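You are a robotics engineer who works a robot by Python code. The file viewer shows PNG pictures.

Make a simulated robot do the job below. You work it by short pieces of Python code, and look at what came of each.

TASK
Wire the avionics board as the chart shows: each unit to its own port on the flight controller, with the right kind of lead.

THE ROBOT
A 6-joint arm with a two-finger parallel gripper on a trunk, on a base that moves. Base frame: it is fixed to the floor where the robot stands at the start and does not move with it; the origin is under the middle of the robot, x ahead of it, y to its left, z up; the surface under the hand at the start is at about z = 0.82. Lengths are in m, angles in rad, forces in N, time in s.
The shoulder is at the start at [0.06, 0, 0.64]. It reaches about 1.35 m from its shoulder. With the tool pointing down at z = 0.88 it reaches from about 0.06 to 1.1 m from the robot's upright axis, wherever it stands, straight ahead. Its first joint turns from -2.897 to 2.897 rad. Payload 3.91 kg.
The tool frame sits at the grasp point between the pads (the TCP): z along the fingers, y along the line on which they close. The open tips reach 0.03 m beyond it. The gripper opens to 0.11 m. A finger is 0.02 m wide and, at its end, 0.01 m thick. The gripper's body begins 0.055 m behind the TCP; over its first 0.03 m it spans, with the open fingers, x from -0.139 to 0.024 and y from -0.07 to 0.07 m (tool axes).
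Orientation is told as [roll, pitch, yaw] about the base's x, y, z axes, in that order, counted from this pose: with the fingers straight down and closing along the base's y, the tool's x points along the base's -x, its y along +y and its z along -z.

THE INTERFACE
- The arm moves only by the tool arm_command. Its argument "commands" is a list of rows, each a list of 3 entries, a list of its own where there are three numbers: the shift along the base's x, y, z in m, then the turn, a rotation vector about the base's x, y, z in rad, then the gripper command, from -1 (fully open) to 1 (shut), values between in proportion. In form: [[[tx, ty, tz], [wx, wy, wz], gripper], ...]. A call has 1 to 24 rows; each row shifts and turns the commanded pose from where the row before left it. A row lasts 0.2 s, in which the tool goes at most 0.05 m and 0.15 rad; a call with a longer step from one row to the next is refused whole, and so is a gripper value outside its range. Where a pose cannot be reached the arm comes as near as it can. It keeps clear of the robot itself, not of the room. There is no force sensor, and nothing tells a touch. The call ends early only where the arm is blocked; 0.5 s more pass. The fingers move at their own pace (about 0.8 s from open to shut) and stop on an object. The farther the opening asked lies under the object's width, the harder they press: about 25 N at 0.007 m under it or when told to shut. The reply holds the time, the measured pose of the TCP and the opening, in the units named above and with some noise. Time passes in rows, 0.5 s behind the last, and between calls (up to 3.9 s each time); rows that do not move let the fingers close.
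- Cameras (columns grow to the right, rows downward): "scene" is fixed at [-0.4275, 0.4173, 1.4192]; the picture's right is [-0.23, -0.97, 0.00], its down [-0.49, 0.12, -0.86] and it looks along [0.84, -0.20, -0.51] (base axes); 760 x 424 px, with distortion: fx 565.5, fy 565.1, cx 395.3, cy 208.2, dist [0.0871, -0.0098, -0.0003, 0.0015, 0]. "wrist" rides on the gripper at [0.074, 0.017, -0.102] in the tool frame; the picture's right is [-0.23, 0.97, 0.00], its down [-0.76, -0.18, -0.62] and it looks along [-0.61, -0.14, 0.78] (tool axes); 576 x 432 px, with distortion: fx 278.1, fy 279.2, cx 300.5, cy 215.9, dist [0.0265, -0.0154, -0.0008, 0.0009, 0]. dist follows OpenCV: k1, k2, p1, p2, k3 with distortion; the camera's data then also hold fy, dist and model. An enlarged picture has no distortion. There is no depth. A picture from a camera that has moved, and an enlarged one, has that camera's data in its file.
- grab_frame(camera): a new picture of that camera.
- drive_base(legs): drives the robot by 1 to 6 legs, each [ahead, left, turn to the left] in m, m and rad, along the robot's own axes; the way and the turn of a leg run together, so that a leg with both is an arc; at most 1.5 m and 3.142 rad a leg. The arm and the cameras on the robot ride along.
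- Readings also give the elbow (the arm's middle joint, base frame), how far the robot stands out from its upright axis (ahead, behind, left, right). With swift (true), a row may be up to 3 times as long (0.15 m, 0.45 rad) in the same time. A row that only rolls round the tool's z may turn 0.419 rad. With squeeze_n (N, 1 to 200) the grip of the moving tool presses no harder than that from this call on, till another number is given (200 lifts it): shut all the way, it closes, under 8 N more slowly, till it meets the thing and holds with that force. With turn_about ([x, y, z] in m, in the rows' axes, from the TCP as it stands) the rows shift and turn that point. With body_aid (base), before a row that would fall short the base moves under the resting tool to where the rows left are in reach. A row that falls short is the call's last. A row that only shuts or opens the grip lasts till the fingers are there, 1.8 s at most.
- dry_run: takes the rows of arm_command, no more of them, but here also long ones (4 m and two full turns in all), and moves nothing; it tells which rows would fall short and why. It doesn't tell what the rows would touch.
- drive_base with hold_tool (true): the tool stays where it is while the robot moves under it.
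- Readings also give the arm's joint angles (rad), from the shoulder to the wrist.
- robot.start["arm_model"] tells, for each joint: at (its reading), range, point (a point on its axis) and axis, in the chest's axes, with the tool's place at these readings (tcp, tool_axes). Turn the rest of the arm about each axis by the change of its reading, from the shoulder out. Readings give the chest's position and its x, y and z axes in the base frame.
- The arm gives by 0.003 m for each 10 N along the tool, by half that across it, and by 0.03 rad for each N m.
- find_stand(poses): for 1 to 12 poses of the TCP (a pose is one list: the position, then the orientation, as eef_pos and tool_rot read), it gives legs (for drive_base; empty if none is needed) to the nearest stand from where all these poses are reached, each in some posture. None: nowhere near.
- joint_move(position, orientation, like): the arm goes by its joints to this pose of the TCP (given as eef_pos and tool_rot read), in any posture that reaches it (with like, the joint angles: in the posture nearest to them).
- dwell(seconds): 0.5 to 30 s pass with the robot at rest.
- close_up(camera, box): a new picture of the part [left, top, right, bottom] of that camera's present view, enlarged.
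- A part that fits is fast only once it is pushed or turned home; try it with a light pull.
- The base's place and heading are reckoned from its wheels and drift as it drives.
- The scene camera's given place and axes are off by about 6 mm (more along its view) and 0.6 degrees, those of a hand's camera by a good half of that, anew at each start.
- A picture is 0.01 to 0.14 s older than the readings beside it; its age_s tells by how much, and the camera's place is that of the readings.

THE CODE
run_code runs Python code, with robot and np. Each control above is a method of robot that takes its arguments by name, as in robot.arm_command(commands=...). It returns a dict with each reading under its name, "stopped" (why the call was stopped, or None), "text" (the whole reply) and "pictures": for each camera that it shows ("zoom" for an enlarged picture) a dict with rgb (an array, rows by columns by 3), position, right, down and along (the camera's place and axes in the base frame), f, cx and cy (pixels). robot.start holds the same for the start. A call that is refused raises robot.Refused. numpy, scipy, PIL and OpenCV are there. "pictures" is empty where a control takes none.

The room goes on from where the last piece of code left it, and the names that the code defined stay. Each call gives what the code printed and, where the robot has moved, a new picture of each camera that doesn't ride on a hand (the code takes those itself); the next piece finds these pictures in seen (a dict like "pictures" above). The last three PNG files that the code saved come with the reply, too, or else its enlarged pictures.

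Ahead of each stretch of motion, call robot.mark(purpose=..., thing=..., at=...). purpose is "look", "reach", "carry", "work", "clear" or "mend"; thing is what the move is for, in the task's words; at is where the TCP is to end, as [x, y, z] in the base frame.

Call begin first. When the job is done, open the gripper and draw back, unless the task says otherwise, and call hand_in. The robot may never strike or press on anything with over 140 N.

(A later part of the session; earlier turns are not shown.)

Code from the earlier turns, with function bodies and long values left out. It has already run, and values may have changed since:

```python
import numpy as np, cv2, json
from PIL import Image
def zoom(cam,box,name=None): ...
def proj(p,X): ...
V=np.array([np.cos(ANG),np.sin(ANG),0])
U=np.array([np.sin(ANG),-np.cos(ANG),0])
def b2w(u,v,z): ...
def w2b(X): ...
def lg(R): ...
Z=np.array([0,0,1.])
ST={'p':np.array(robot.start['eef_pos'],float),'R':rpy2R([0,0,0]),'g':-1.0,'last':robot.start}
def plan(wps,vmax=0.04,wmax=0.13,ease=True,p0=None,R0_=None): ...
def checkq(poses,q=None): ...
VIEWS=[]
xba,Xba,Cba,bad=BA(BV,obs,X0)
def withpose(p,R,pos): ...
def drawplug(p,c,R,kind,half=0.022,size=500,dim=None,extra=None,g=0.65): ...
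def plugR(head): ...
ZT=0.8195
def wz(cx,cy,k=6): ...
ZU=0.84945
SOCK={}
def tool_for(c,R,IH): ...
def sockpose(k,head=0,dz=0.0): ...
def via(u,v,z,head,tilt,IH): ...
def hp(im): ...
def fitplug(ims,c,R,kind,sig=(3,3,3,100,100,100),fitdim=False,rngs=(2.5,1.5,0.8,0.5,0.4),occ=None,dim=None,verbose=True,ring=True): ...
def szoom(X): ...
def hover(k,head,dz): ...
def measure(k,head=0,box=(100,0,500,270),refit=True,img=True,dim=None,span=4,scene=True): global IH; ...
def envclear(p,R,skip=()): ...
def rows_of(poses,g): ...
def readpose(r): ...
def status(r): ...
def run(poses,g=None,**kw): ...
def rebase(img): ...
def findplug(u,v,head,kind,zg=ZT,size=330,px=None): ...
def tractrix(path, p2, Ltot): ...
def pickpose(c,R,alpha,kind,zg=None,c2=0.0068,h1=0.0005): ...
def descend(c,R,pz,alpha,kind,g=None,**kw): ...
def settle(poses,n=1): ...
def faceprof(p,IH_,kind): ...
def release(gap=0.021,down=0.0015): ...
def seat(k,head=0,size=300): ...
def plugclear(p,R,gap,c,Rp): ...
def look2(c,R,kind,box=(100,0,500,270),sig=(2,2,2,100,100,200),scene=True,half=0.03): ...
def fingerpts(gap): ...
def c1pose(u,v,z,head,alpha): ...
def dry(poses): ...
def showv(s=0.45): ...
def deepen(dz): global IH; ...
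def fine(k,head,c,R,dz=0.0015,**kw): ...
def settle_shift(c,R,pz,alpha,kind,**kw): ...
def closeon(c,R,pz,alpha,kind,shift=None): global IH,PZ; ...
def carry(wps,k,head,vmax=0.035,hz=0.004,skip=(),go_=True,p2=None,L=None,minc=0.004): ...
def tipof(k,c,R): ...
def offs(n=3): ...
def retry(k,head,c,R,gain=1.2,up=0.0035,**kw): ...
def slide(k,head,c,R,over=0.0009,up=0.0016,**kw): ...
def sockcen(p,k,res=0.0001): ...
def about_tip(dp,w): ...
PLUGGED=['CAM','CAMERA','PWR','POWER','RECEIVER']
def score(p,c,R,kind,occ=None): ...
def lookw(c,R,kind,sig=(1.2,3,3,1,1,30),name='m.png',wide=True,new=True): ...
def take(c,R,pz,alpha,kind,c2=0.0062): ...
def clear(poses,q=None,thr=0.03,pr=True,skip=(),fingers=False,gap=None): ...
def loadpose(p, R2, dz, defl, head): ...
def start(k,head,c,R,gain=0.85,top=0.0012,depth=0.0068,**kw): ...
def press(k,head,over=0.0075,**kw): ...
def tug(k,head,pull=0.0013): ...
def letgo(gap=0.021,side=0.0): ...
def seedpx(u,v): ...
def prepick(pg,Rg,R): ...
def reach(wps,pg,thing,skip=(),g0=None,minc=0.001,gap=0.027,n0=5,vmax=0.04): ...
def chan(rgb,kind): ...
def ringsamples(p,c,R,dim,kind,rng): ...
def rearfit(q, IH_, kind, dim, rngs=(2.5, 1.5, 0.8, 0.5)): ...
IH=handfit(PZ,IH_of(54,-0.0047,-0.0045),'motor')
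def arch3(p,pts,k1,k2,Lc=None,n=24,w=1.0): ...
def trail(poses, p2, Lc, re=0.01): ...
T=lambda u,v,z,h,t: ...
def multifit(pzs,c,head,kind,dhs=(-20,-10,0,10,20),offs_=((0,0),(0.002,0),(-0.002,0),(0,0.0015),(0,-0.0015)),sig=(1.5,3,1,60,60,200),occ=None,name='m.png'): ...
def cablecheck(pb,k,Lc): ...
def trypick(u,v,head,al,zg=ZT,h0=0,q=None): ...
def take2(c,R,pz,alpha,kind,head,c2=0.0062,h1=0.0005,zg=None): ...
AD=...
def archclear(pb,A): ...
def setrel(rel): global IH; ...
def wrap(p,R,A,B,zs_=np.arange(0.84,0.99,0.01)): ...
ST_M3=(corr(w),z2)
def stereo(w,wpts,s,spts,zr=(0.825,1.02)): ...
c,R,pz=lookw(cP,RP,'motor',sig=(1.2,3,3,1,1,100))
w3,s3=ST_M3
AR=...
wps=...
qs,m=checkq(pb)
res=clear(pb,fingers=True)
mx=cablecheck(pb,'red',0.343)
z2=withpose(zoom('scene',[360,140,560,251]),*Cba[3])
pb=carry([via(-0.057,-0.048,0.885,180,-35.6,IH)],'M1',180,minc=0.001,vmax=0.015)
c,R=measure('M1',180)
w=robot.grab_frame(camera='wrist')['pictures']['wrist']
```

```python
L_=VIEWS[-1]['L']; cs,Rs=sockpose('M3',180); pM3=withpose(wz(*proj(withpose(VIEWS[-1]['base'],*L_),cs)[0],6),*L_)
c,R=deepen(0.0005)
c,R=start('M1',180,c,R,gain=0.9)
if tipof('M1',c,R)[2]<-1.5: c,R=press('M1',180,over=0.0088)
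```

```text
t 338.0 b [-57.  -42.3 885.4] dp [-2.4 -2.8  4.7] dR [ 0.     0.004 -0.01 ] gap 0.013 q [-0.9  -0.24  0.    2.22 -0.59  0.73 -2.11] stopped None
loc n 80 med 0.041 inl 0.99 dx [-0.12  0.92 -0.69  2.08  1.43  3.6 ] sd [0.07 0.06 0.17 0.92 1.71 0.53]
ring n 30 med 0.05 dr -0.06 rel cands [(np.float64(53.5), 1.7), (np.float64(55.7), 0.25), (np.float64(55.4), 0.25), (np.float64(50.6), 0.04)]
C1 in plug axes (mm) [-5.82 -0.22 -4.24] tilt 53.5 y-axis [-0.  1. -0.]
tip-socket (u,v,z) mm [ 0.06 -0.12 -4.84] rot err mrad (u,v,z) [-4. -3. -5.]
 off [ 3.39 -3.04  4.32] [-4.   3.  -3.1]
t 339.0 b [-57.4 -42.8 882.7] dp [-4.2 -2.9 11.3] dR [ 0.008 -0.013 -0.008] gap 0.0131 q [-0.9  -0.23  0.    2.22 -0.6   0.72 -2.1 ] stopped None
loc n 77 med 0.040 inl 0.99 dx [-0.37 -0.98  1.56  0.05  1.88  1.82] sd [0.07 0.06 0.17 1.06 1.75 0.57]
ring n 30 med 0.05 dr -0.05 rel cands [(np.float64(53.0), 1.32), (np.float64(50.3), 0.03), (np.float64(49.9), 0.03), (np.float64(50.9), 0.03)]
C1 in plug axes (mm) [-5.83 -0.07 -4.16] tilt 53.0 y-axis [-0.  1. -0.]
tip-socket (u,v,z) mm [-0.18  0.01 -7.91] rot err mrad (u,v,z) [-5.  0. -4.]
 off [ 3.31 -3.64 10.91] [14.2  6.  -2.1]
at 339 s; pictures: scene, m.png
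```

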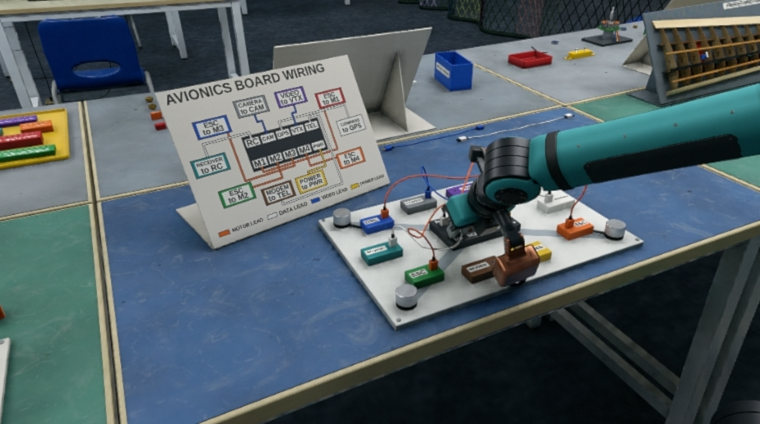

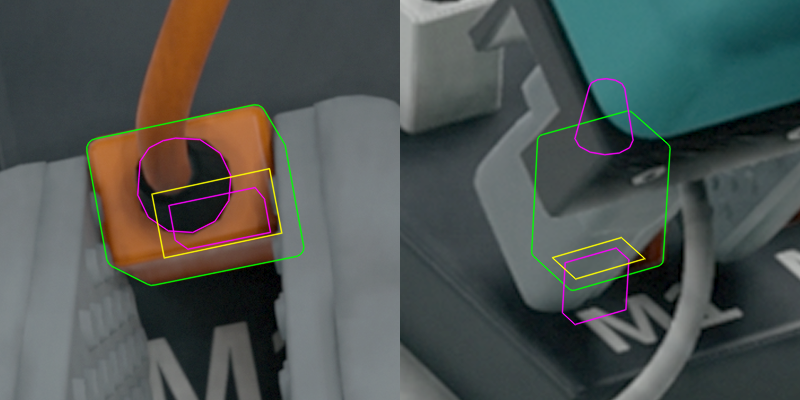

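```python
c,R=tug('M1',180)
assert tipof('M1',c,R)[2]<-7.0
PLUGGED.append('M1'); letgo(0.018)
cP,RP,im=findplug(0.235,0.400,90,'data'); Image.fromarray(im).save('z.png')
EOFF=U*0.0018+Z*0.0016
pg,Rg=pickpose(cP,RP,54.5,'data',c2=0.0063)
wps=[(ST['p']-ST['R'][:,2]*0.045,ST['R'],0.02),T(-0.05,-0.10,1.0,178,-30),T(-0.01,-0.02,1.11,160,-8),T(0.11,0.19,1.085,124,25),T(0.235,0.365,0.945,96,48)]+prepick(pg,Rg,RP)
pb=plan(wps); qs,m=checkq(pb); print(len(pb),np.round(m,2)); res=clear(pb,fingers=True,skip=('plug_M1',)); clear([(pg,Rg)],q=qs[-1])
cV,RV,im=findplug(0.035,0.440,90,'video'); cV2,RV2,im2=findplug(0.315,0.440,-90,'video'); Image.fromarray(np.hstack([im,im2])).save('z2.png')
trypick(*w2b(cV)[:2],90,54); trypick(*w2b(cV2)[:2],-90,54)
```

```text
t 339.8 b [-57.4 -43.  882.6] dp [-1.9 -2.3  1.9] dR [ 0.005  0.009 -0.004] gap 0.013 q [-0.9  -0.24  0.    2.22 -0.61  0.72 -2.09] stopped None
loc n 50 med 0.030 inl 0.98 dx [-1.13  0.12 -0.34 -0.08  0.25  3.26] sd [0.09 0.11 0.23 2.51 2.37 0.88]
C1 in plug axes (mm) [-5.83 -0.07 -4.16] tilt 53.0 y-axis [-0.  1. -0.]
tip-socket (u,v,z) mm [-0.19 -0.01 -7.9 ] rot err mrad (u,v,z) [ 0. -1. -3.]
rose 0.02
 off [ 3.28 -1.96  1.05] [-3.5  4.7 -1. ]
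t 340.6 b [-57.3 -42.  880.2] dp [-1.2 -2.2  0.8] dR [-0.003  0.006 -0.006] gap 0.0181 q [-0.9  -0.24  0.    2.22 -0.61  0.72 -2.1 ] stopped None
fit n [79] [0] med 0.061 inl 0.68 dx [ 2.81  3.88 -0.    0.05 -0.05 -3.06] sd [ 0.09  0.1   0.01  1.    1.   20.57] dr 0.00 
data [232.2 396.1 824.5] [89.8 -0.   0. ]
28 [1.91 1.12 0.34 1.95 0.17 0.66]
clear: fingers/plug_M2 6@0, fingers/FC 8@0, fingers/table 15@27, copper/MODEM 16@0, copper/board 17@0, upper/table 21@27 | q [ 0.01  0.63  0.    1.23  0.91  1.59 -1.95]
clear: cam/table 9@0, upper/table 19@0 | q [ 0.    0.63  0.    1.25  0.91  1.57 -1.96]
fit n [44] [0] med 0.159 inl 0.62 dx [  1.85   5.51  -0.     0.02   0.01 817.03] sd [ 0.15  0.28  0.01  1.    1.   12.25] dr 0.00 
video [ 33.2 434.5 824.5] [136.8  -0.    0. ]
fit n [83] [0] med 0.074 inl 0.62 dx [ 3.25  2.59 -0.   -0.05  0.05  1.98] sd [ 0.1   0.11  0.01  1.    1.   22.92] dr 0.00 
video [318.3 442.6 824.5] [-89.9   0.   -0. ]
(np.float64(0.033151584202137666), np.float64(0.43448762392900847), 90, 54) margins [2.64 1.33 0.8  1.9  0.5  1.18] clear: upper/table 8@0, cam/table 11@0 | q [-0.21  0.66  0.    1.21  0.96  1.42 -1.82]
(np.float64(0.3182536853299772), np.float64(0.44258730736567303), -90, 54) margins [2.55 1.33 0.8  1.92 0.44 1.16] clear: upper/table 1@0, cam/table 11@0 | q [-0.31  0.68  0.    1.17 -0.94  1.47  1.84]
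at 341 s; pictures: scene, m.png, z.png, z2.png
```

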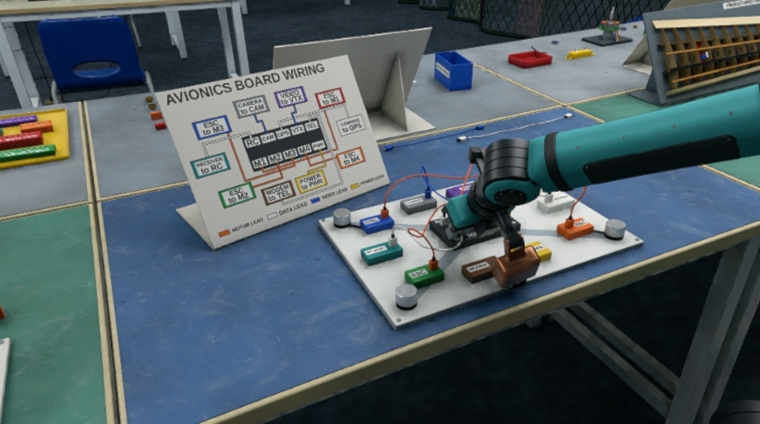

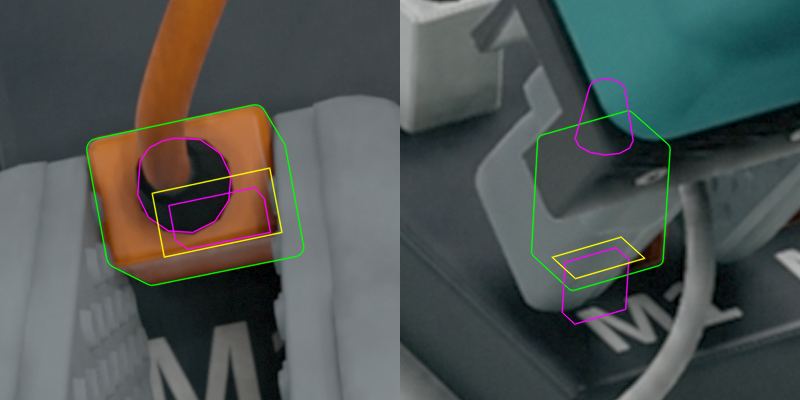

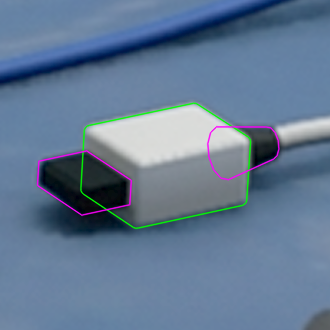

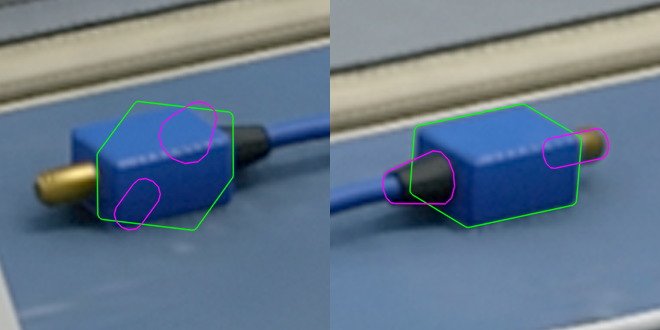

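```python
r=reach(wps,pg,'white data lead for the MODEM',skip=('plug_M1',),n0=6)
im=seat('M1',180); cs,Rs=sockpose('M3',180); zs=szoom(cs)
c3,R3,_=fitplug([zs,pM3],cs,Rs,'motor',sig=(2,1,1,30,30,30),rngs=(1.5,1,0.6,0.4)); print('M3 stereo',np.round(w2b(c3)*1e3-[SOCK['M3'][0]*1e3,SOCK['M3'][1]*1e3,(ZU+0.009)*1e3],2),np.round(np.array([U,V,Z])@lg(R3@Rs.T)*1e3))
c,R,pz=lookw(cP,RP,'data')
z2=withpose(zoom('scene',[400,120,620,243]),*Cba[3]); Image.fromarray(z2['rgb']).resize((1520,844),Image.LANCZOS).save('z.png')
Image.fromarray(np.hstack([im,drawplug(pM3,cs,Rs,'motor',half=0.022,size=300),drawplug(zs,cs,Rs,'motor',half=0.022,size=300)])).save('z2.png')
```

```text
28 [1.91 1.12 0.34 1.95 0.17 0.66]
clear: fingers/plug_M2 6@0, fingers/FC 8@0, fingers/table 15@27, copper/MODEM 16@0, copper/board 17@0, upper/table 21@27 | q [ 0.01  0.63  0.    1.23  0.91  1.59 -1.95]
t 347.3 b [262.6 394.7 861.8] dp [-0.8 -2.5  1.8] dR [ 0.004  0.006 -0.001] gap 0.0273 q [ 0.01  0.62  0.    1.24  0.92  1.6  -1.94] stopped None
M1 face height 0.05 [-0.09  0.01]
fit n [89, 68] [0, 29] med 0.039 inl 0.97 dx [ -0.21   0.4   -0.21  -3.58 -15.     6.73] sd [0.09 0.05 0.04 9.24 4.37 6.43] dr -0.05 
M3 stereo [0.4  0.21 0.21] [-15.  -7.   4.]
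scores [np.int64(127)] plug [233.7 394.3 824.2] [89.8 -0.   0. ]
C1 in plug axes (mm) [-10.19   1.37  12.84] tilt 54.6 y-axis [-0.003  1.     0.005]
at 347 s; pictures: scene, m.png, z.png, z2.png
```

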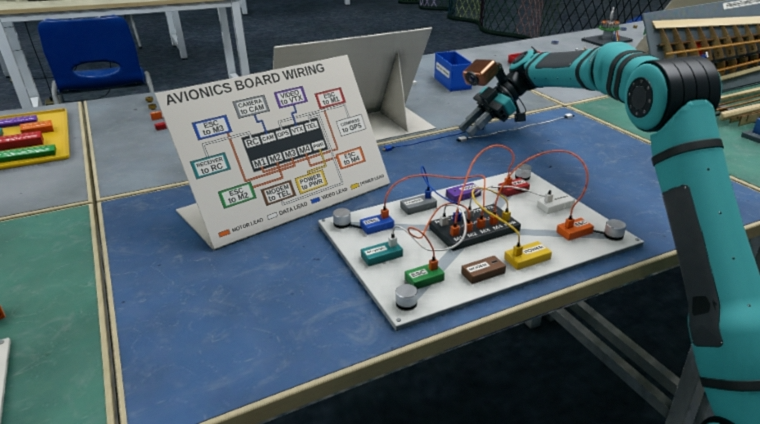

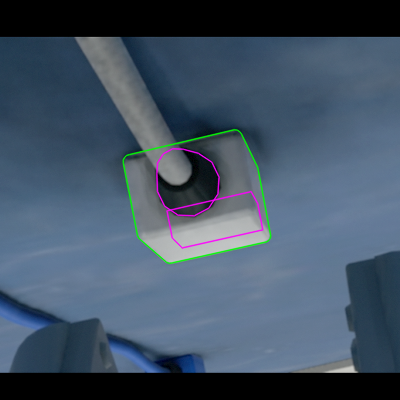

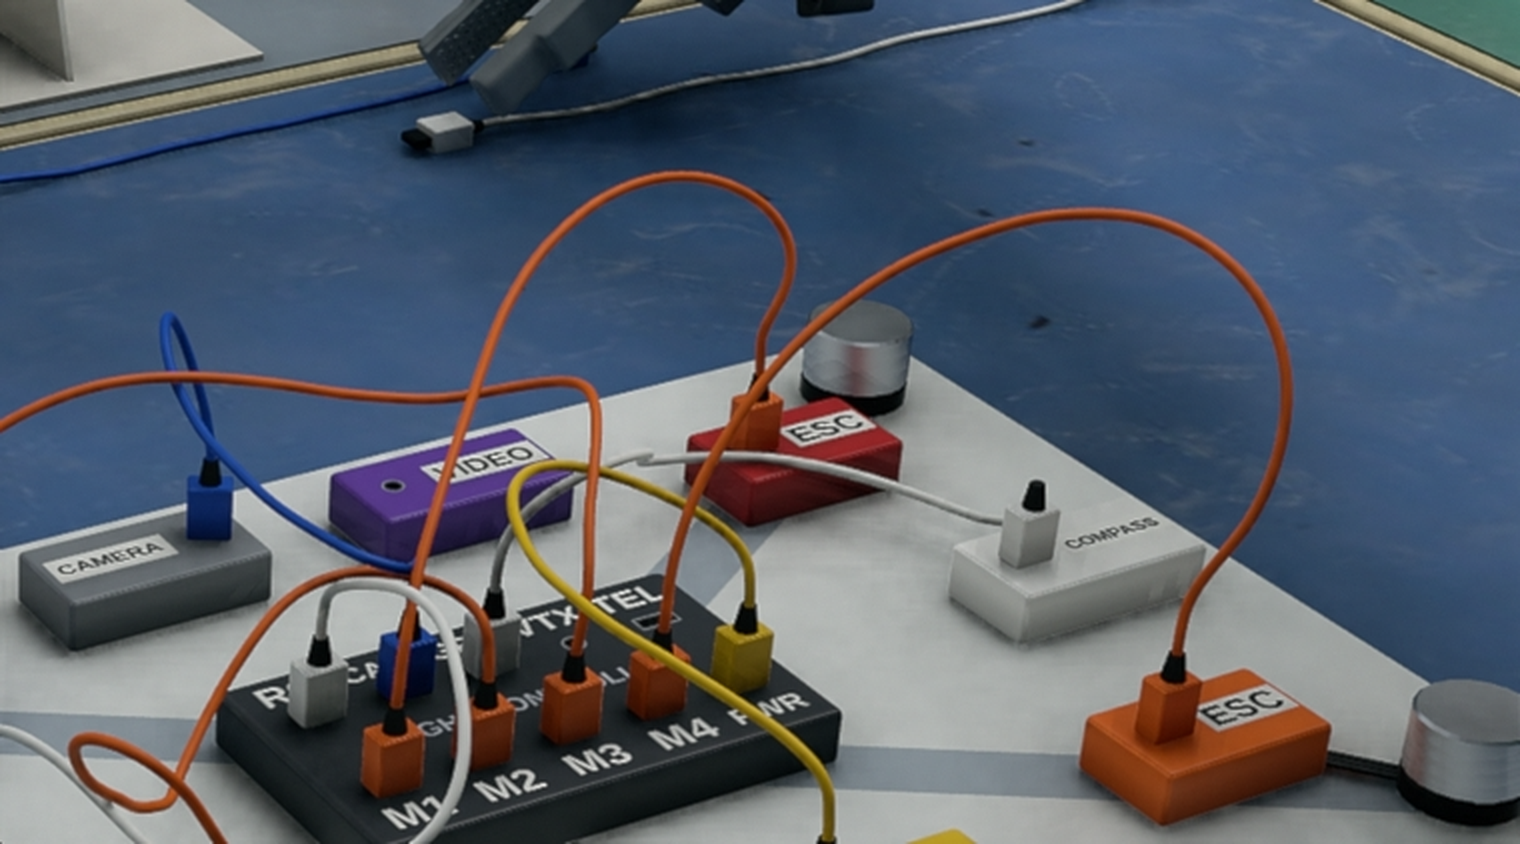

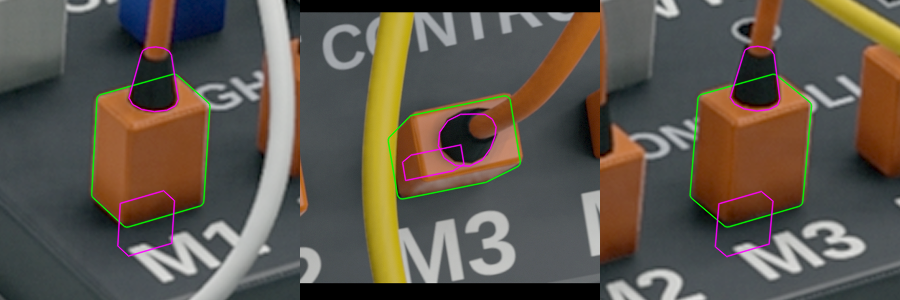

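```python
zA=z2
take(c+Z*0.0002,R,pz,54.5,'data'); print(IH[0]*1e3)
AA=arch3(zA,np.array([(396,706),(410,620),(440,490),(480,370),(530,265),(600,195),(680,175),(750,192),(790,245),(780,295),(763,335),(760,375)])/2,'M1','red',0.343); print('A',np.round(w2b(AA)[::2]*1e3).astype(int).tolist())
ABl=arch3(s3,np.array([(192,503),(205,440),(260,350),(350,290),(470,263),(600,275),(750,292),(850,278),(925,272),(950,300),(947,400),(940,500),(928,572)])/2,'blue','M3',0.343); print('B',np.round(w2b(ABl)[::2]*1e3).astype(int).tolist())
print('white'); AW2=stereo(w3,np.array([(541,105),(560,85),(600,65),(650,35),(690,5)])/2,s3,np.array([(838,500),(845,445),(880,400),(950,368),(1010,352)])/2,zr=(0.86,0.93))
```

```text
t 348.0 b [256.4 395.3 844.6] dp [-1.7 -1.3  1.6] dR [0.005 0.012 0.004] gap 0.0273 q [ 0.    0.62  0.    1.26  0.92  1.58 -1.96] stopped None
scores [np.int64(114), np.int64(34), np.int64(116)] plug [234.5 395.9 823.9] [89.6 -0.   0. ]
C1 in plug axes (mm) [-4.45 -0.04 -4.19] tilt 54.5 y-axis [-0.005  1.     0.005]
shift [ 0.2 -1.  -0.3]
t 348.8 b [257.2 395.4 845.7] dp [-1.6 -1.2  3. ] dR [ 0.012  0.01  -0.005] gap 0.0131 q [ 0.01  0.62  0.    1.26  0.92  1.57 -1.96] stopped None
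ring n 30 med 0.04 dr 0.04 rel cands [(np.float64(54.5), 1.94), (np.float64(57.5), 0.13), (np.float64(55.9), 0.13), (np.float64(48.2), 0.12)]
C1 in plug axes (mm) [-5.44  0.   -4.64] tilt 54.5 y-axis [-0.  1. -0.]
[ 3.0705493  -0.00462525 31.73682307]
cost 22.4 len 0.342
A [[-55, -21, 875], [-51, -18, 903], [-38, -9, 926], [-21, 7, 942], [-1, 25, 951], [20, 43, 957], [44, 59, 962], [70, 70, 964], [98, 75, 961], [124, 78, 950], [144, 82, 930], [151, 89, 904], [151, 94, 875]]
cost 32.7 len 0.343
B [[-144, 94, 875], [-139, 89, 903], [-130, 77, 927], [-118, 59, 946], [-106, 37, 960], [-94, 12, 968], [-79, -12, 971], [-57, -30, 972], [-29, -34, 972], [-5, -28, 959], [4, -21, 933], [5, -20, 904], [3, -21, 875]]
white
[9, 4, 914] 0.1; [10, 31, 873] 0.2; [25, 12, 911] 0.4; [39, 17, 908] 0.5; [51, 24, 903] 0.2;
at 349 s; pictures: scene, m.png
```

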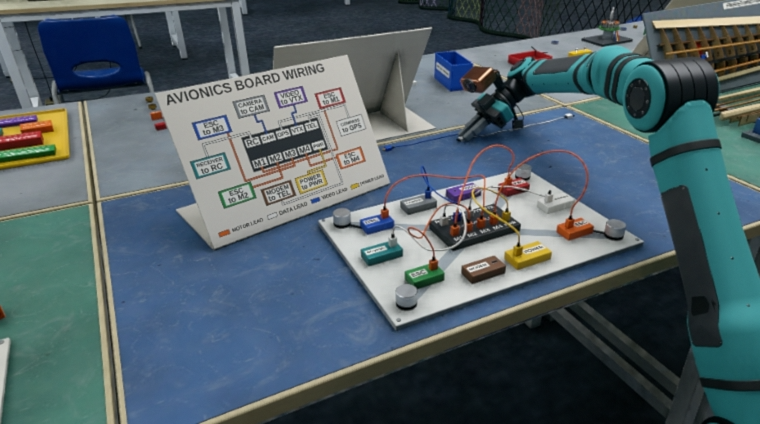

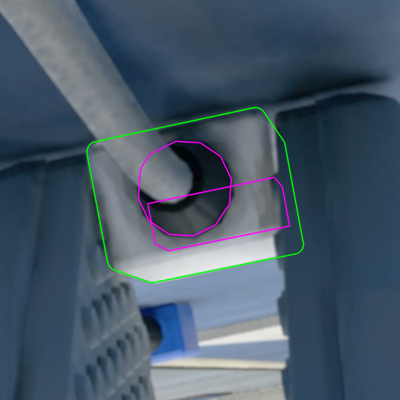

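```python
EOFF=U*0.0018+V*0.0012+Z*0.002
wps=[(ST['p']+Z*0.022,ST['R'],0.02),via(0.205,0.372,0.895,86,44,IH),via(0.125,0.30,0.925,52,12,IH),via(0.072,0.21,0.912,10,-24,IH),via(0.060,0.135,0.885,0,-35.5,IH),via(0.059,0.075,0.878,0,-35.5,IH)]
pb=plan(wps,vmax=0.035); qs,m=checkq(pb); print(len(pb),np.round(m,2)); res=clear(pb,fingers=True); print(envclear(*tool_for(*sockpose('TEL',0),IH)))
tr=trail(pb+[hover('TEL',0,0.004)[:2]],(0.585,0.395),0.319)
for (u,v,hh) in ((0.27,0.28,-45),(0.25,0.265,-45),(0.25,0.265,-55)):
    print(envclear(*pickpose(b2w(u,v,ZT+0.005),plugR(hh),50,'data',c2=0.0063)))
assert m.min()>0.04 and min(a for a,n in res.values())>0.004
robot.mark(purpose='carry',thing='white data lead plug to TEL',at=[float(x) for x in hover('TEL',0,-0.0075)[0]])
run(pb)
z2=withpose(zoom('scene',[400,120,600,231]),*Cba[3]); Image.fromarray(z2['rgb']).resize((1520,844),Image.LANCZOS).save('z.png')
w=robot.grab_frame(camera='wrist')['pictures']['wrist']; Image.fromarray(w['rgb']).resize((1152,864),Image.LANCZOS).save('w.png')
```

```text
22 [2.43 1.43 0.93 1.95 0.11 1.05]
clear: fingers/table 8@0, cam/table 17@0, upper/table 20@0, fingers/VIDEO 23@20 | q [-0.43  0.26  0.    1.64  0.12  1.85  0.19]
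copper/VIDEO 13, copper/board 13
plug2 [[585, 395], [563, 395], [521, 391], [481, 384], [445, 376], [417, 367], [392, 359], [371, 351], [350, 342], [324, 327], [292, 302], [258, 265]] end [258. 265.] 
slack [0, -4, -4, -4, -4, -3, -2, -2, -2, -3, -4, -8] cable clear (np.float64(0.0157), 'plug_red', array([258., 265.]))
cam/board 10, cam/table 22
cam/board 10, body/motor3 14
cam/board 10, cam/table 22
t 353.7 b [ 59.   90.6 903. ] dp [-5.2 -1.2  0.9] dR [-0.005 -0.007 -0.004] gap 0.0131 q [-0.44  0.24  0.    1.65  0.11  1.84  0.2 ] stopped None
at 354 s; pictures: scene, z.png, w.png
```

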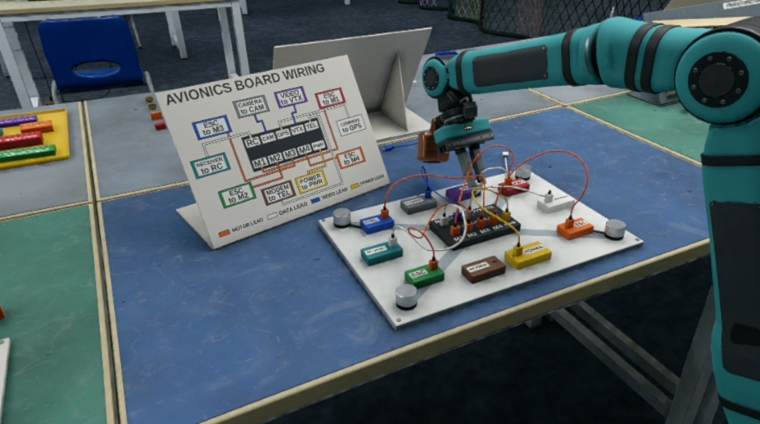

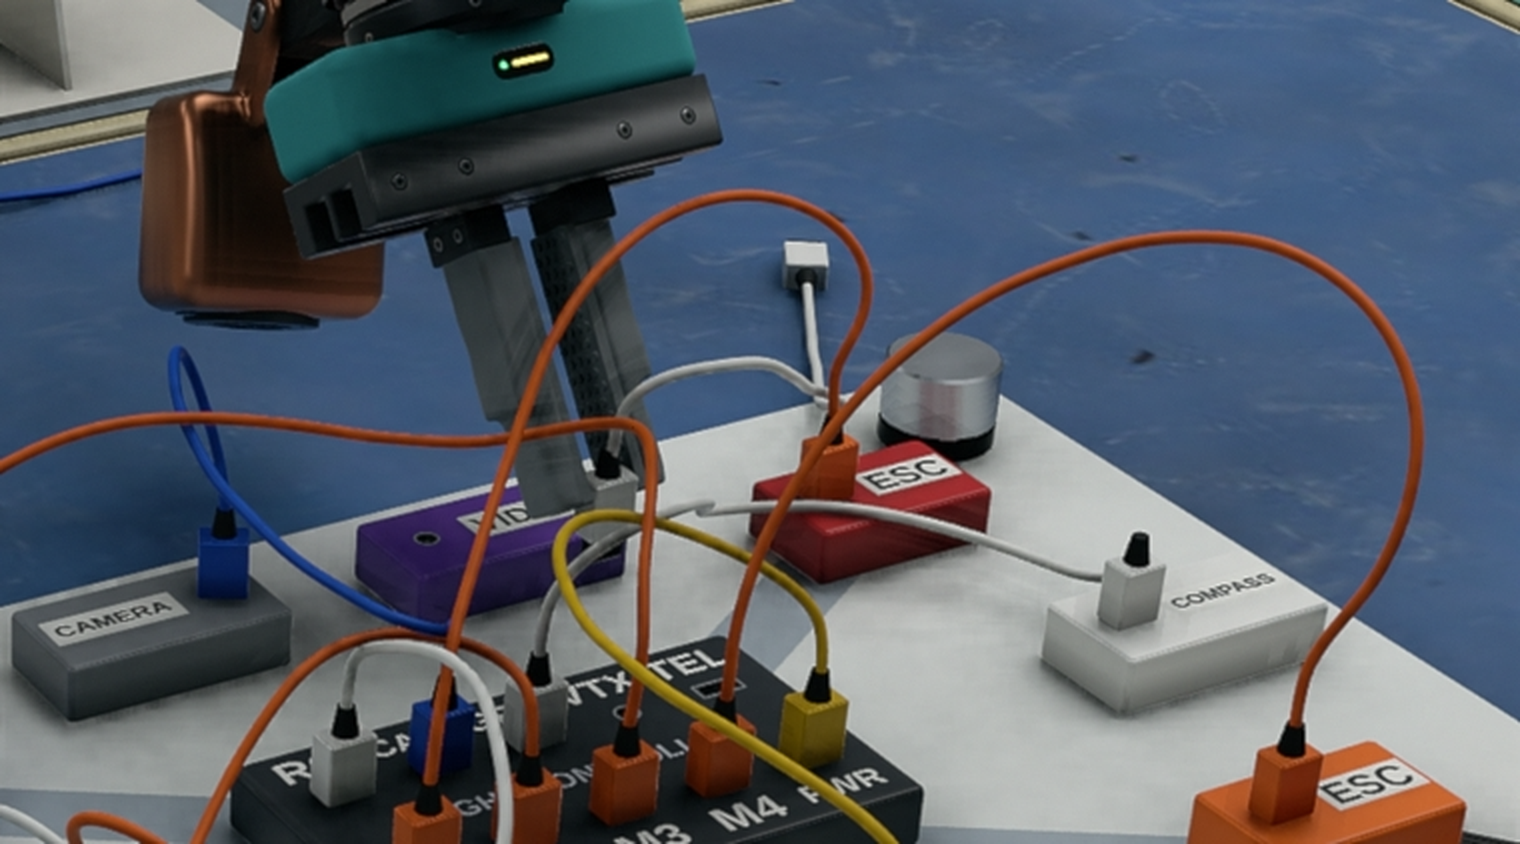

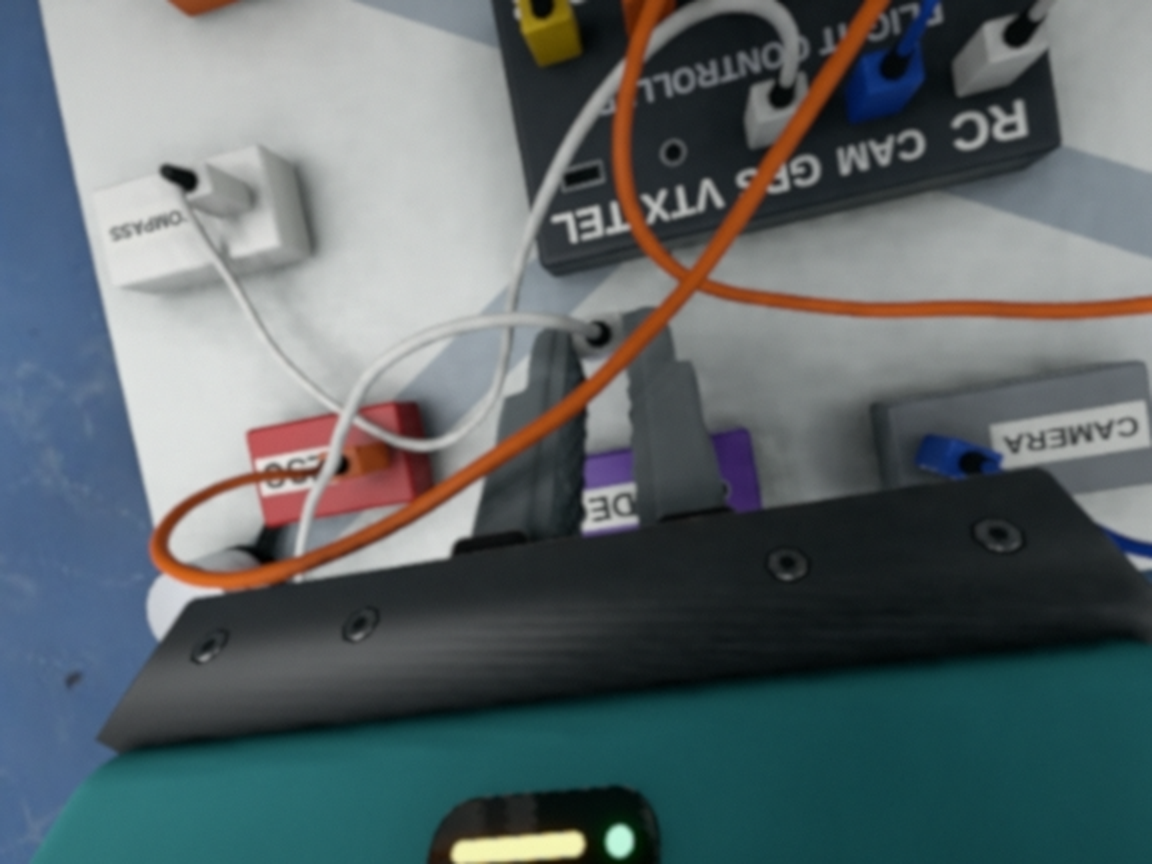

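```python
wps=[via(0.0585,0.04,0.875,0,-35.5,IH),(*hover('TEL',0,0.0055),0.012)]
pb=plan(wps,vmax=0.018); res=clear(pb,fingers=True); run(settle(pb,2))
c,R=measure('TEL',0); offs(1)
z2=szoom(b2w(0.07,0.03,0.89)); Image.fromarray(z2['rgb']).resize((1520,844),Image.LANCZOS).save('z.png')
w=robot.grab_frame(camera='wrist')['pictures']['wrist']; Image.fromarray(w['rgb']).resize((1152,864),Image.LANCZOS).save('w.png')
```

```text
clear: fingers/FC 14@4, copper/VIDEO 21@4, copper/board 24@4, fingers/plug_PWR 30@4, fingers/plug_M4 30@4 | q [-0.45  0.17  0.    1.77  0.13  1.81  0.21]
t 355.2 b [ 60.3  35.4 896.6] dp [-2.7 -2.3  3.1] dR [-0.005 -0.006 -0.001] gap 0.0131 q [-0.45  0.16  0.    1.78  0.12  1.8   0.21] stopped None
loc n 54 med 0.059 inl 0.83 dx [ 1.23  0.34  0.68 -1.37  0.25  3.92] sd [0.11 0.08 0.18 0.95 2.19 0.61]
ring n 14 med 0.04 dr -0.01 rel cands [(np.float64(53.8), 0.63), (np.float64(58.2), 0.14), (np.float64(51.6), 0.13), (np.float64(57.4), 0.12)]
C1 in plug axes (mm) [-5.46  0.06 -4.5 ] tilt 53.8 y-axis [-0.  1. -0.]
tip-socket (u,v,z) mm [ 0.97 -1.59  5.04] rot err mrad (u,v,z) [18. -9.  5.]
 off [ 2.71 -0.54  1.47] [ 5.5 -8.6  4.8]
at 355 s; pictures: scene, m.png, z.png, w.png
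```

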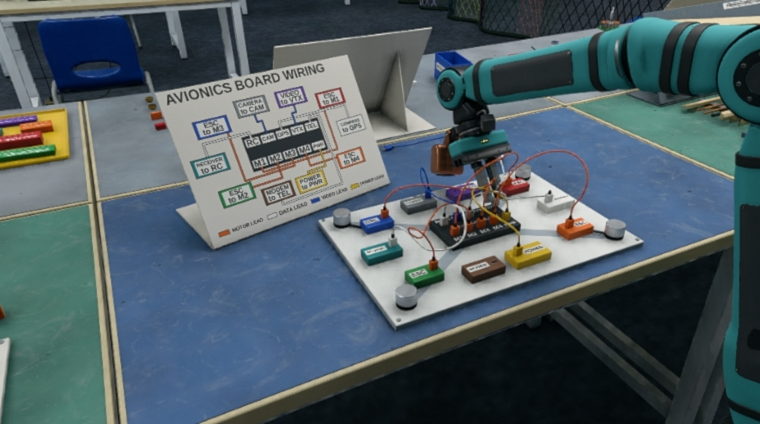

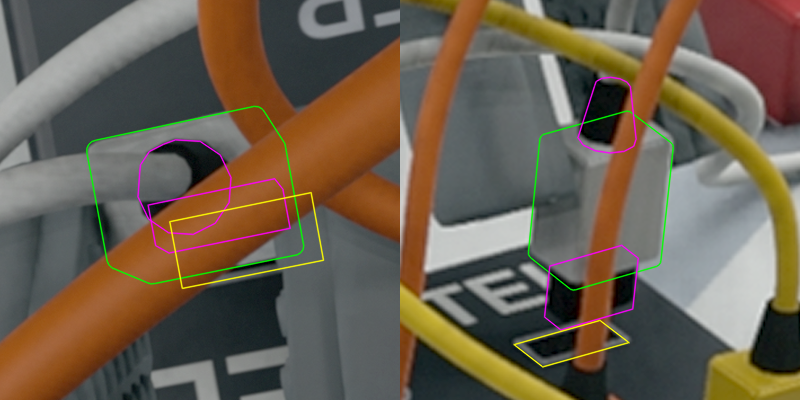

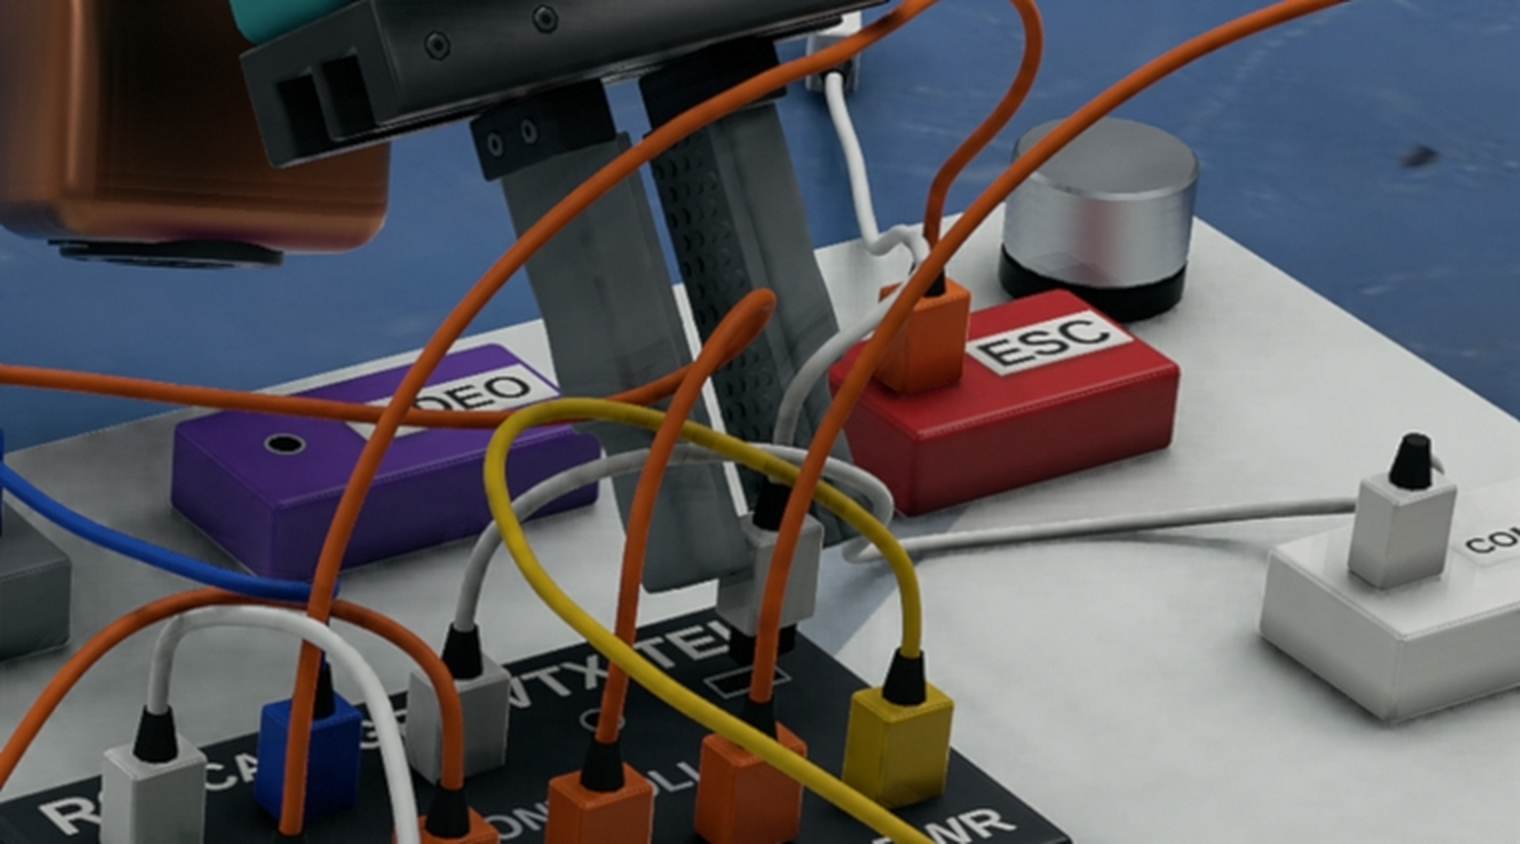

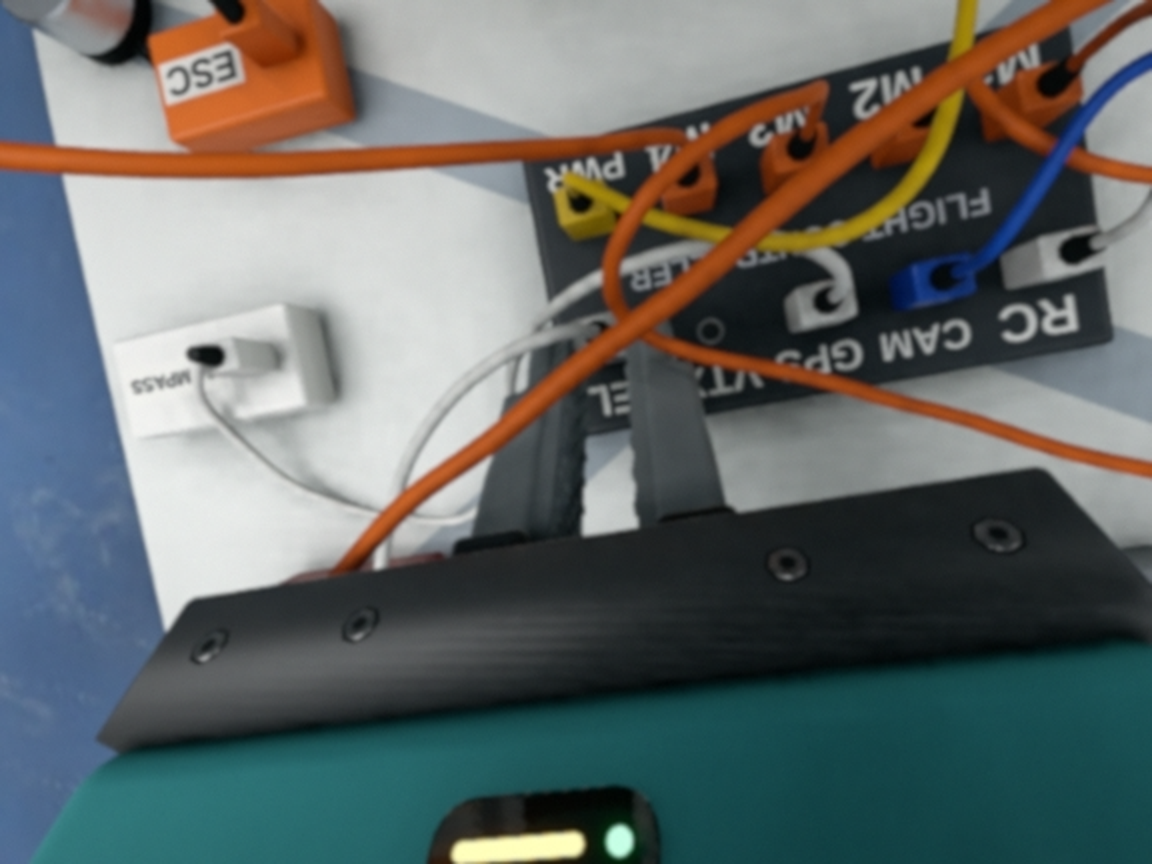

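```python
c=c+VIEWS[-1]['zs']['right']*0.00015
c,R=start('TEL',0,c,R,gain=0.9,refit=False)
if tipof('TEL',c,R)[2]<-1.5: c,R=press('TEL',0,over=0.008,refit=False)
```

```text
t 356.8 b [ 59.2  38.  886.6] dp [-1.4 -1.5  5.1] dR [-0.005  0.003 -0.001] gap 0.0131 q [-0.45  0.18  0.    1.78  0.14  1.8   0.21] stopped None
loc n 59 med 0.046 inl 0.98 dx [ 0.58  1.02  0.32  1.23 -0.5   4.37] sd [0.1  0.11 0.21 2.03 2.15 0.74]
C1 in plug axes (mm) [-5.46  0.06 -4.5 ] tilt 53.8 y-axis [-0.  1. -0.]
tip-socket (u,v,z) mm [-0.11  0.26 -4.37] rot err mrad (u,v,z) [ 0.  6. -4.]
 off [2.62 0.49 3.95] [-3.5 -2.9  1. ]
t 357.7 b [ 59.4  37.4 882.5] dp [-1.  -1.6  9.6] dR [-0.004 -0.001 -0.001] gap 0.0131 q [-0.45  0.17  0.    1.79  0.13  1.78  0.21] stopped None
loc n 54 med 0.042 inl 0.98 dx [ 1.75 -0.36 -0.62  2.35 -1.13  3.33] sd [0.1  0.1  0.22 2.11 2.15 0.76]
C1 in plug axes (mm) [-5.46  0.06 -4.5 ] tilt 53.8 y-axis [-0.  1.  0.]
tip-socket (u,v,z) mm [-0.14  0.27 -8.71] rot err mrad (u,v,z) [11.  4. -3.]
 off [2.59 1.14 8.4 ] [-1.6 -4.5  1.9]
at 358 s; pictures: scene, m.png
```

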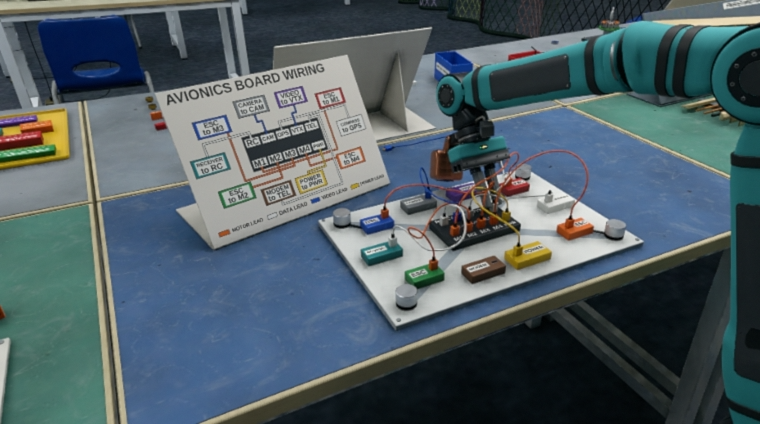

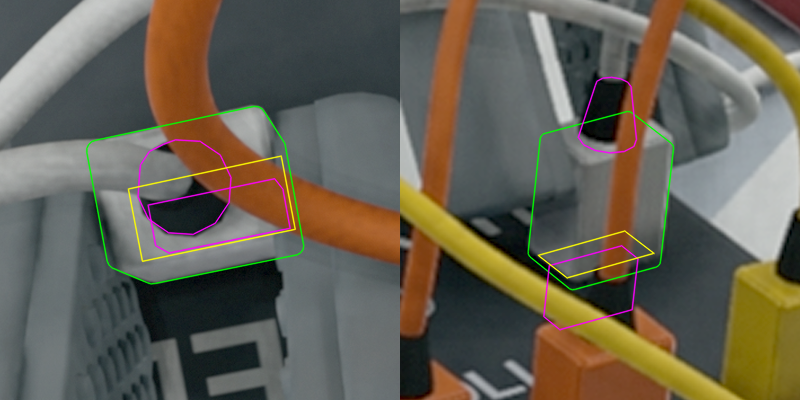

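```python
c,R=tug('TEL',0)
cs,Rs=sockpose('TEL',0); zs=szoom(cs); Image.fromarray(drawplug(zs,cs,Rs,'data',half=0.022,size=600)).save('m.png')
z2=szoom(b2w(0.24,0.24,0.83)); Image.fromarray(z2['rgb']).resize((1520,844),Image.LANCZOS).save('z.png')
```

```text
t 358.4 b [ 59.3  38.  882.3] dp [-2.7 -1.9  1.7] dR [-0.005 -0.007 -0.001] gap 0.0131 q [-0.45  0.18  0.    1.78  0.13  1.8   0.21] stopped None
loc n 35 med 0.061 inl 0.91 dx [ 0.86  0.13  0.06  0.27 -0.74  2.74] sd [0.11 0.12 0.25 2.52 2.68 1.07]
C1 in plug axes (mm) [-5.46  0.06 -4.5 ] tilt 53.8 y-axis [-0.  1. -0.]
tip-socket (u,v,z) mm [-0.17  0.18 -8.68] rot err mrad (u,v,z) [-6.  4. -2.]
rose 0.02
 off [ 2.56 -0.46  0.21] [ 2.5 -4.9  3.3]
at 358 s; pictures: scene, m.png, z.png
```

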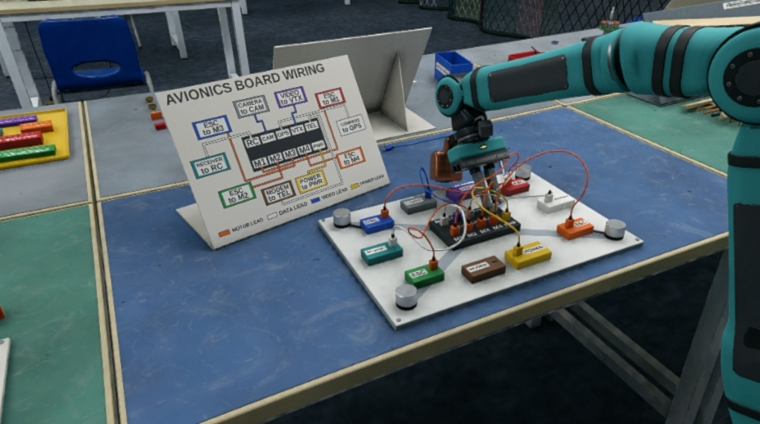

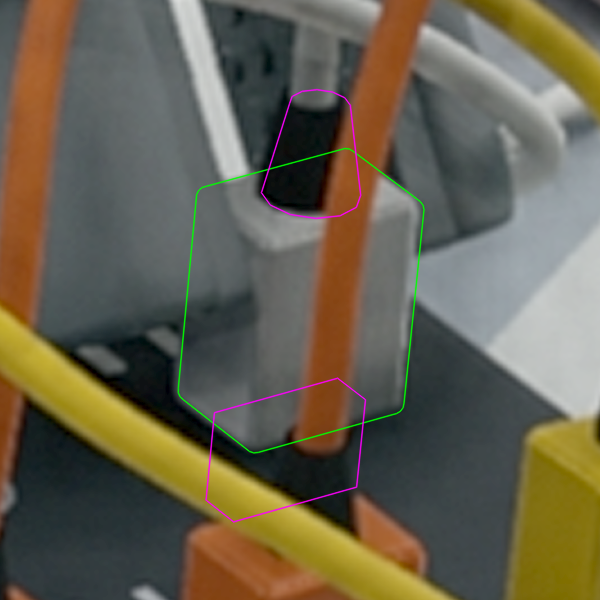

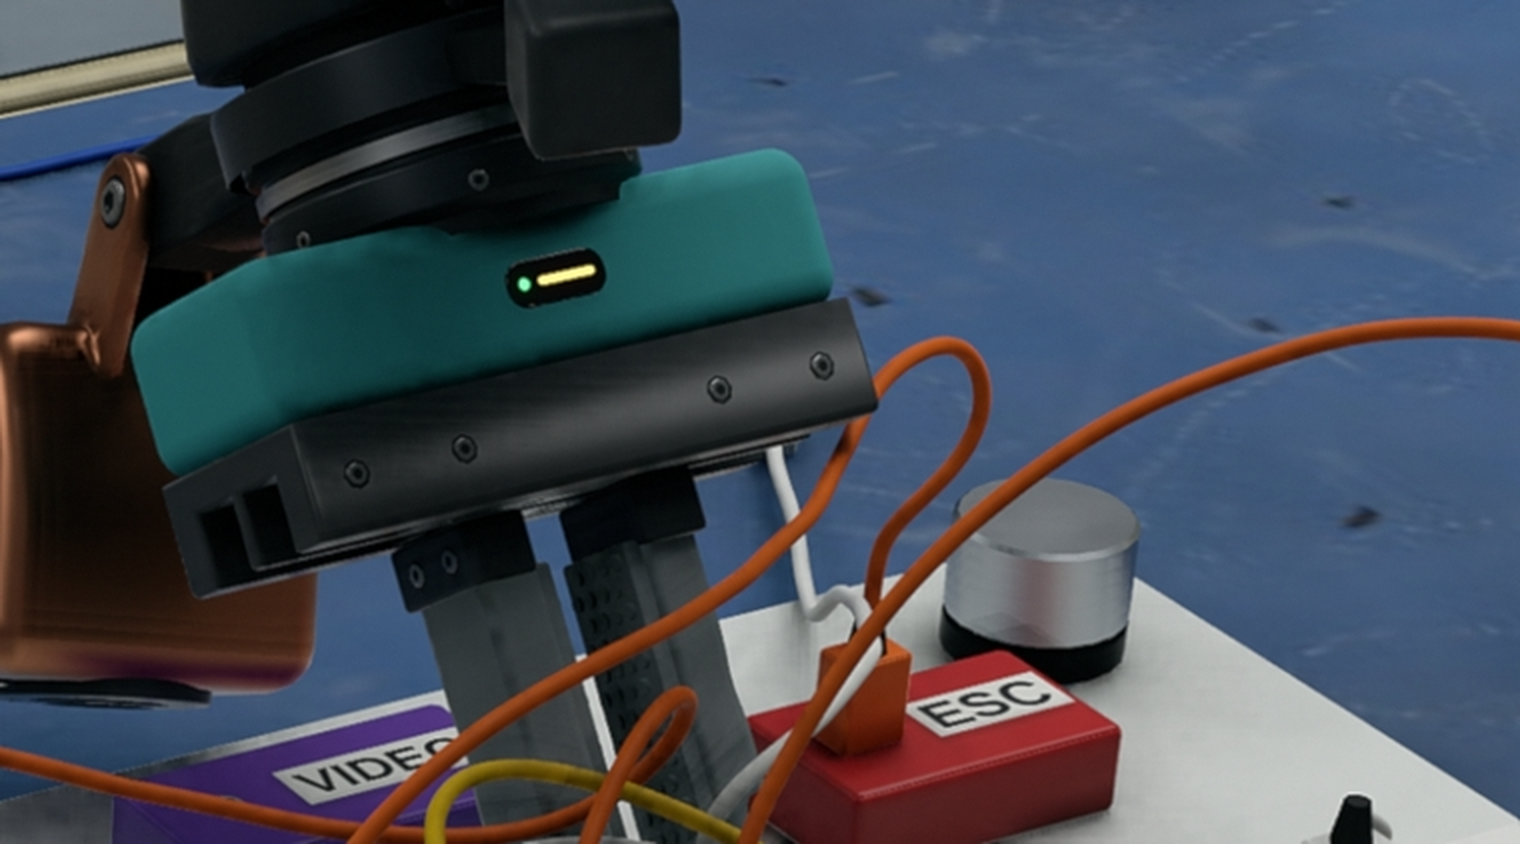

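```python
def seat2(k,head,c,R,n=3):
    out=[]
    for i in range(n):
        cs,Rs=sockpose(k,head); c0=c+R[:,0]*((c[2]-cs[2])/-R[2,0]); zs=szoom(cs)
        c2,R2,_=fitplug([zs],c0,R,SOCK[k][2],sig=(2,0.3,0.05,1,1,1),rngs=(1.0,0.6,0.4),verbose=False,ring=False); out.append((c2[2]-ZU-0.009)*1e3)
    print(k,'face height',np.round(out,2),'uv',np.round(w2b(c2)[:2]*1e3-np.array(SOCK[k][:2])*1e3,2)); return drawplug(zs,c2,R2,SOCK[k][2],half=0.018,size=600)
im=seat2('TEL',0,c,R); Image.fromarray(im).save('m.png')
for k,h in (('GPS',0),('M4',180),('M3',180),('PWR',180),('CAM',0)): seat(k,h)
```

```text
TEL face height [-0.05 -0.05 -0.05] uv [-0.1   0.28]
GPS face height -0.02 [-0.14 -0.  ]
M4 face height 0.16 [ 0.37 -0.  ]
M3 face height 0.33 [0.29 0.  ]
PWR face height 0.36 [0.18 0.02]
CAM face height 0.04 [0.47 0.  ]
at 358 s; pictures: m.png
```

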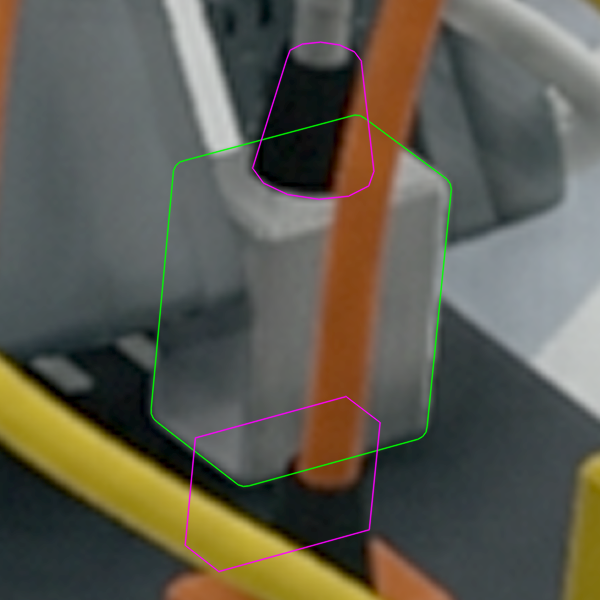

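```python
PLUGGED.append('TEL'); letgo(0.020)
wps=[(ST['p']-ST['R'][:,2]*0.04,ST['R'],0.02),T(0.075,0.125,0.965,-3,-26),T(0.125,0.185,1.01,-14,-3)]
pb=plan(wps,vmax=0.035); qs,m=checkq(pb); res=clear(pb,fingers=True,skip=('plug_TEL',)); assert m.min()>0.05
run(pb)
z2=withpose(zoom('scene',[410,130,590,230]),*Cba[3]); Image.fromarray(z2['rgb']).resize((1520,844),Image.LANCZOS).save('z.png')
w=robot.grab_frame(camera='wrist')['pictures']['wrist']; Image.fromarray(w['rgb']).resize((1152,864),Image.LANCZOS).save('w.png')
im=seat('TEL',0)
```

```text
t 359.2 b [ 60.3  38.9 881.8] dp [-1.3 -2.6  2.4] dR [-0.007 -0.005  0.   ] gap 0.0198 q [-0.45  0.18  0.    1.78  0.13  1.8   0.21] stopped None
clear: fingers/FC 9@0, copper/board 19@0, copper/VIDEO 20@0, fingers/plug_GPS 27@0, fingers/board 27@0, copper/table 28@0 | q [-0.34  0.18  0.    1.47  0.02  1.54  0.35]
t 361.5 b [ 126.2  183.8 1012.7] dp [-0.9 -1.5  2.7] dR [-0.002 -0.004 -0.005] gap 0.02 q [-0.34  0.17  0.    1.48  0.01  1.54  0.35] stopped None
TEL face height 0.16 [-0.28  0.01]
at 361 s; pictures: scene, z.png, w.png
```

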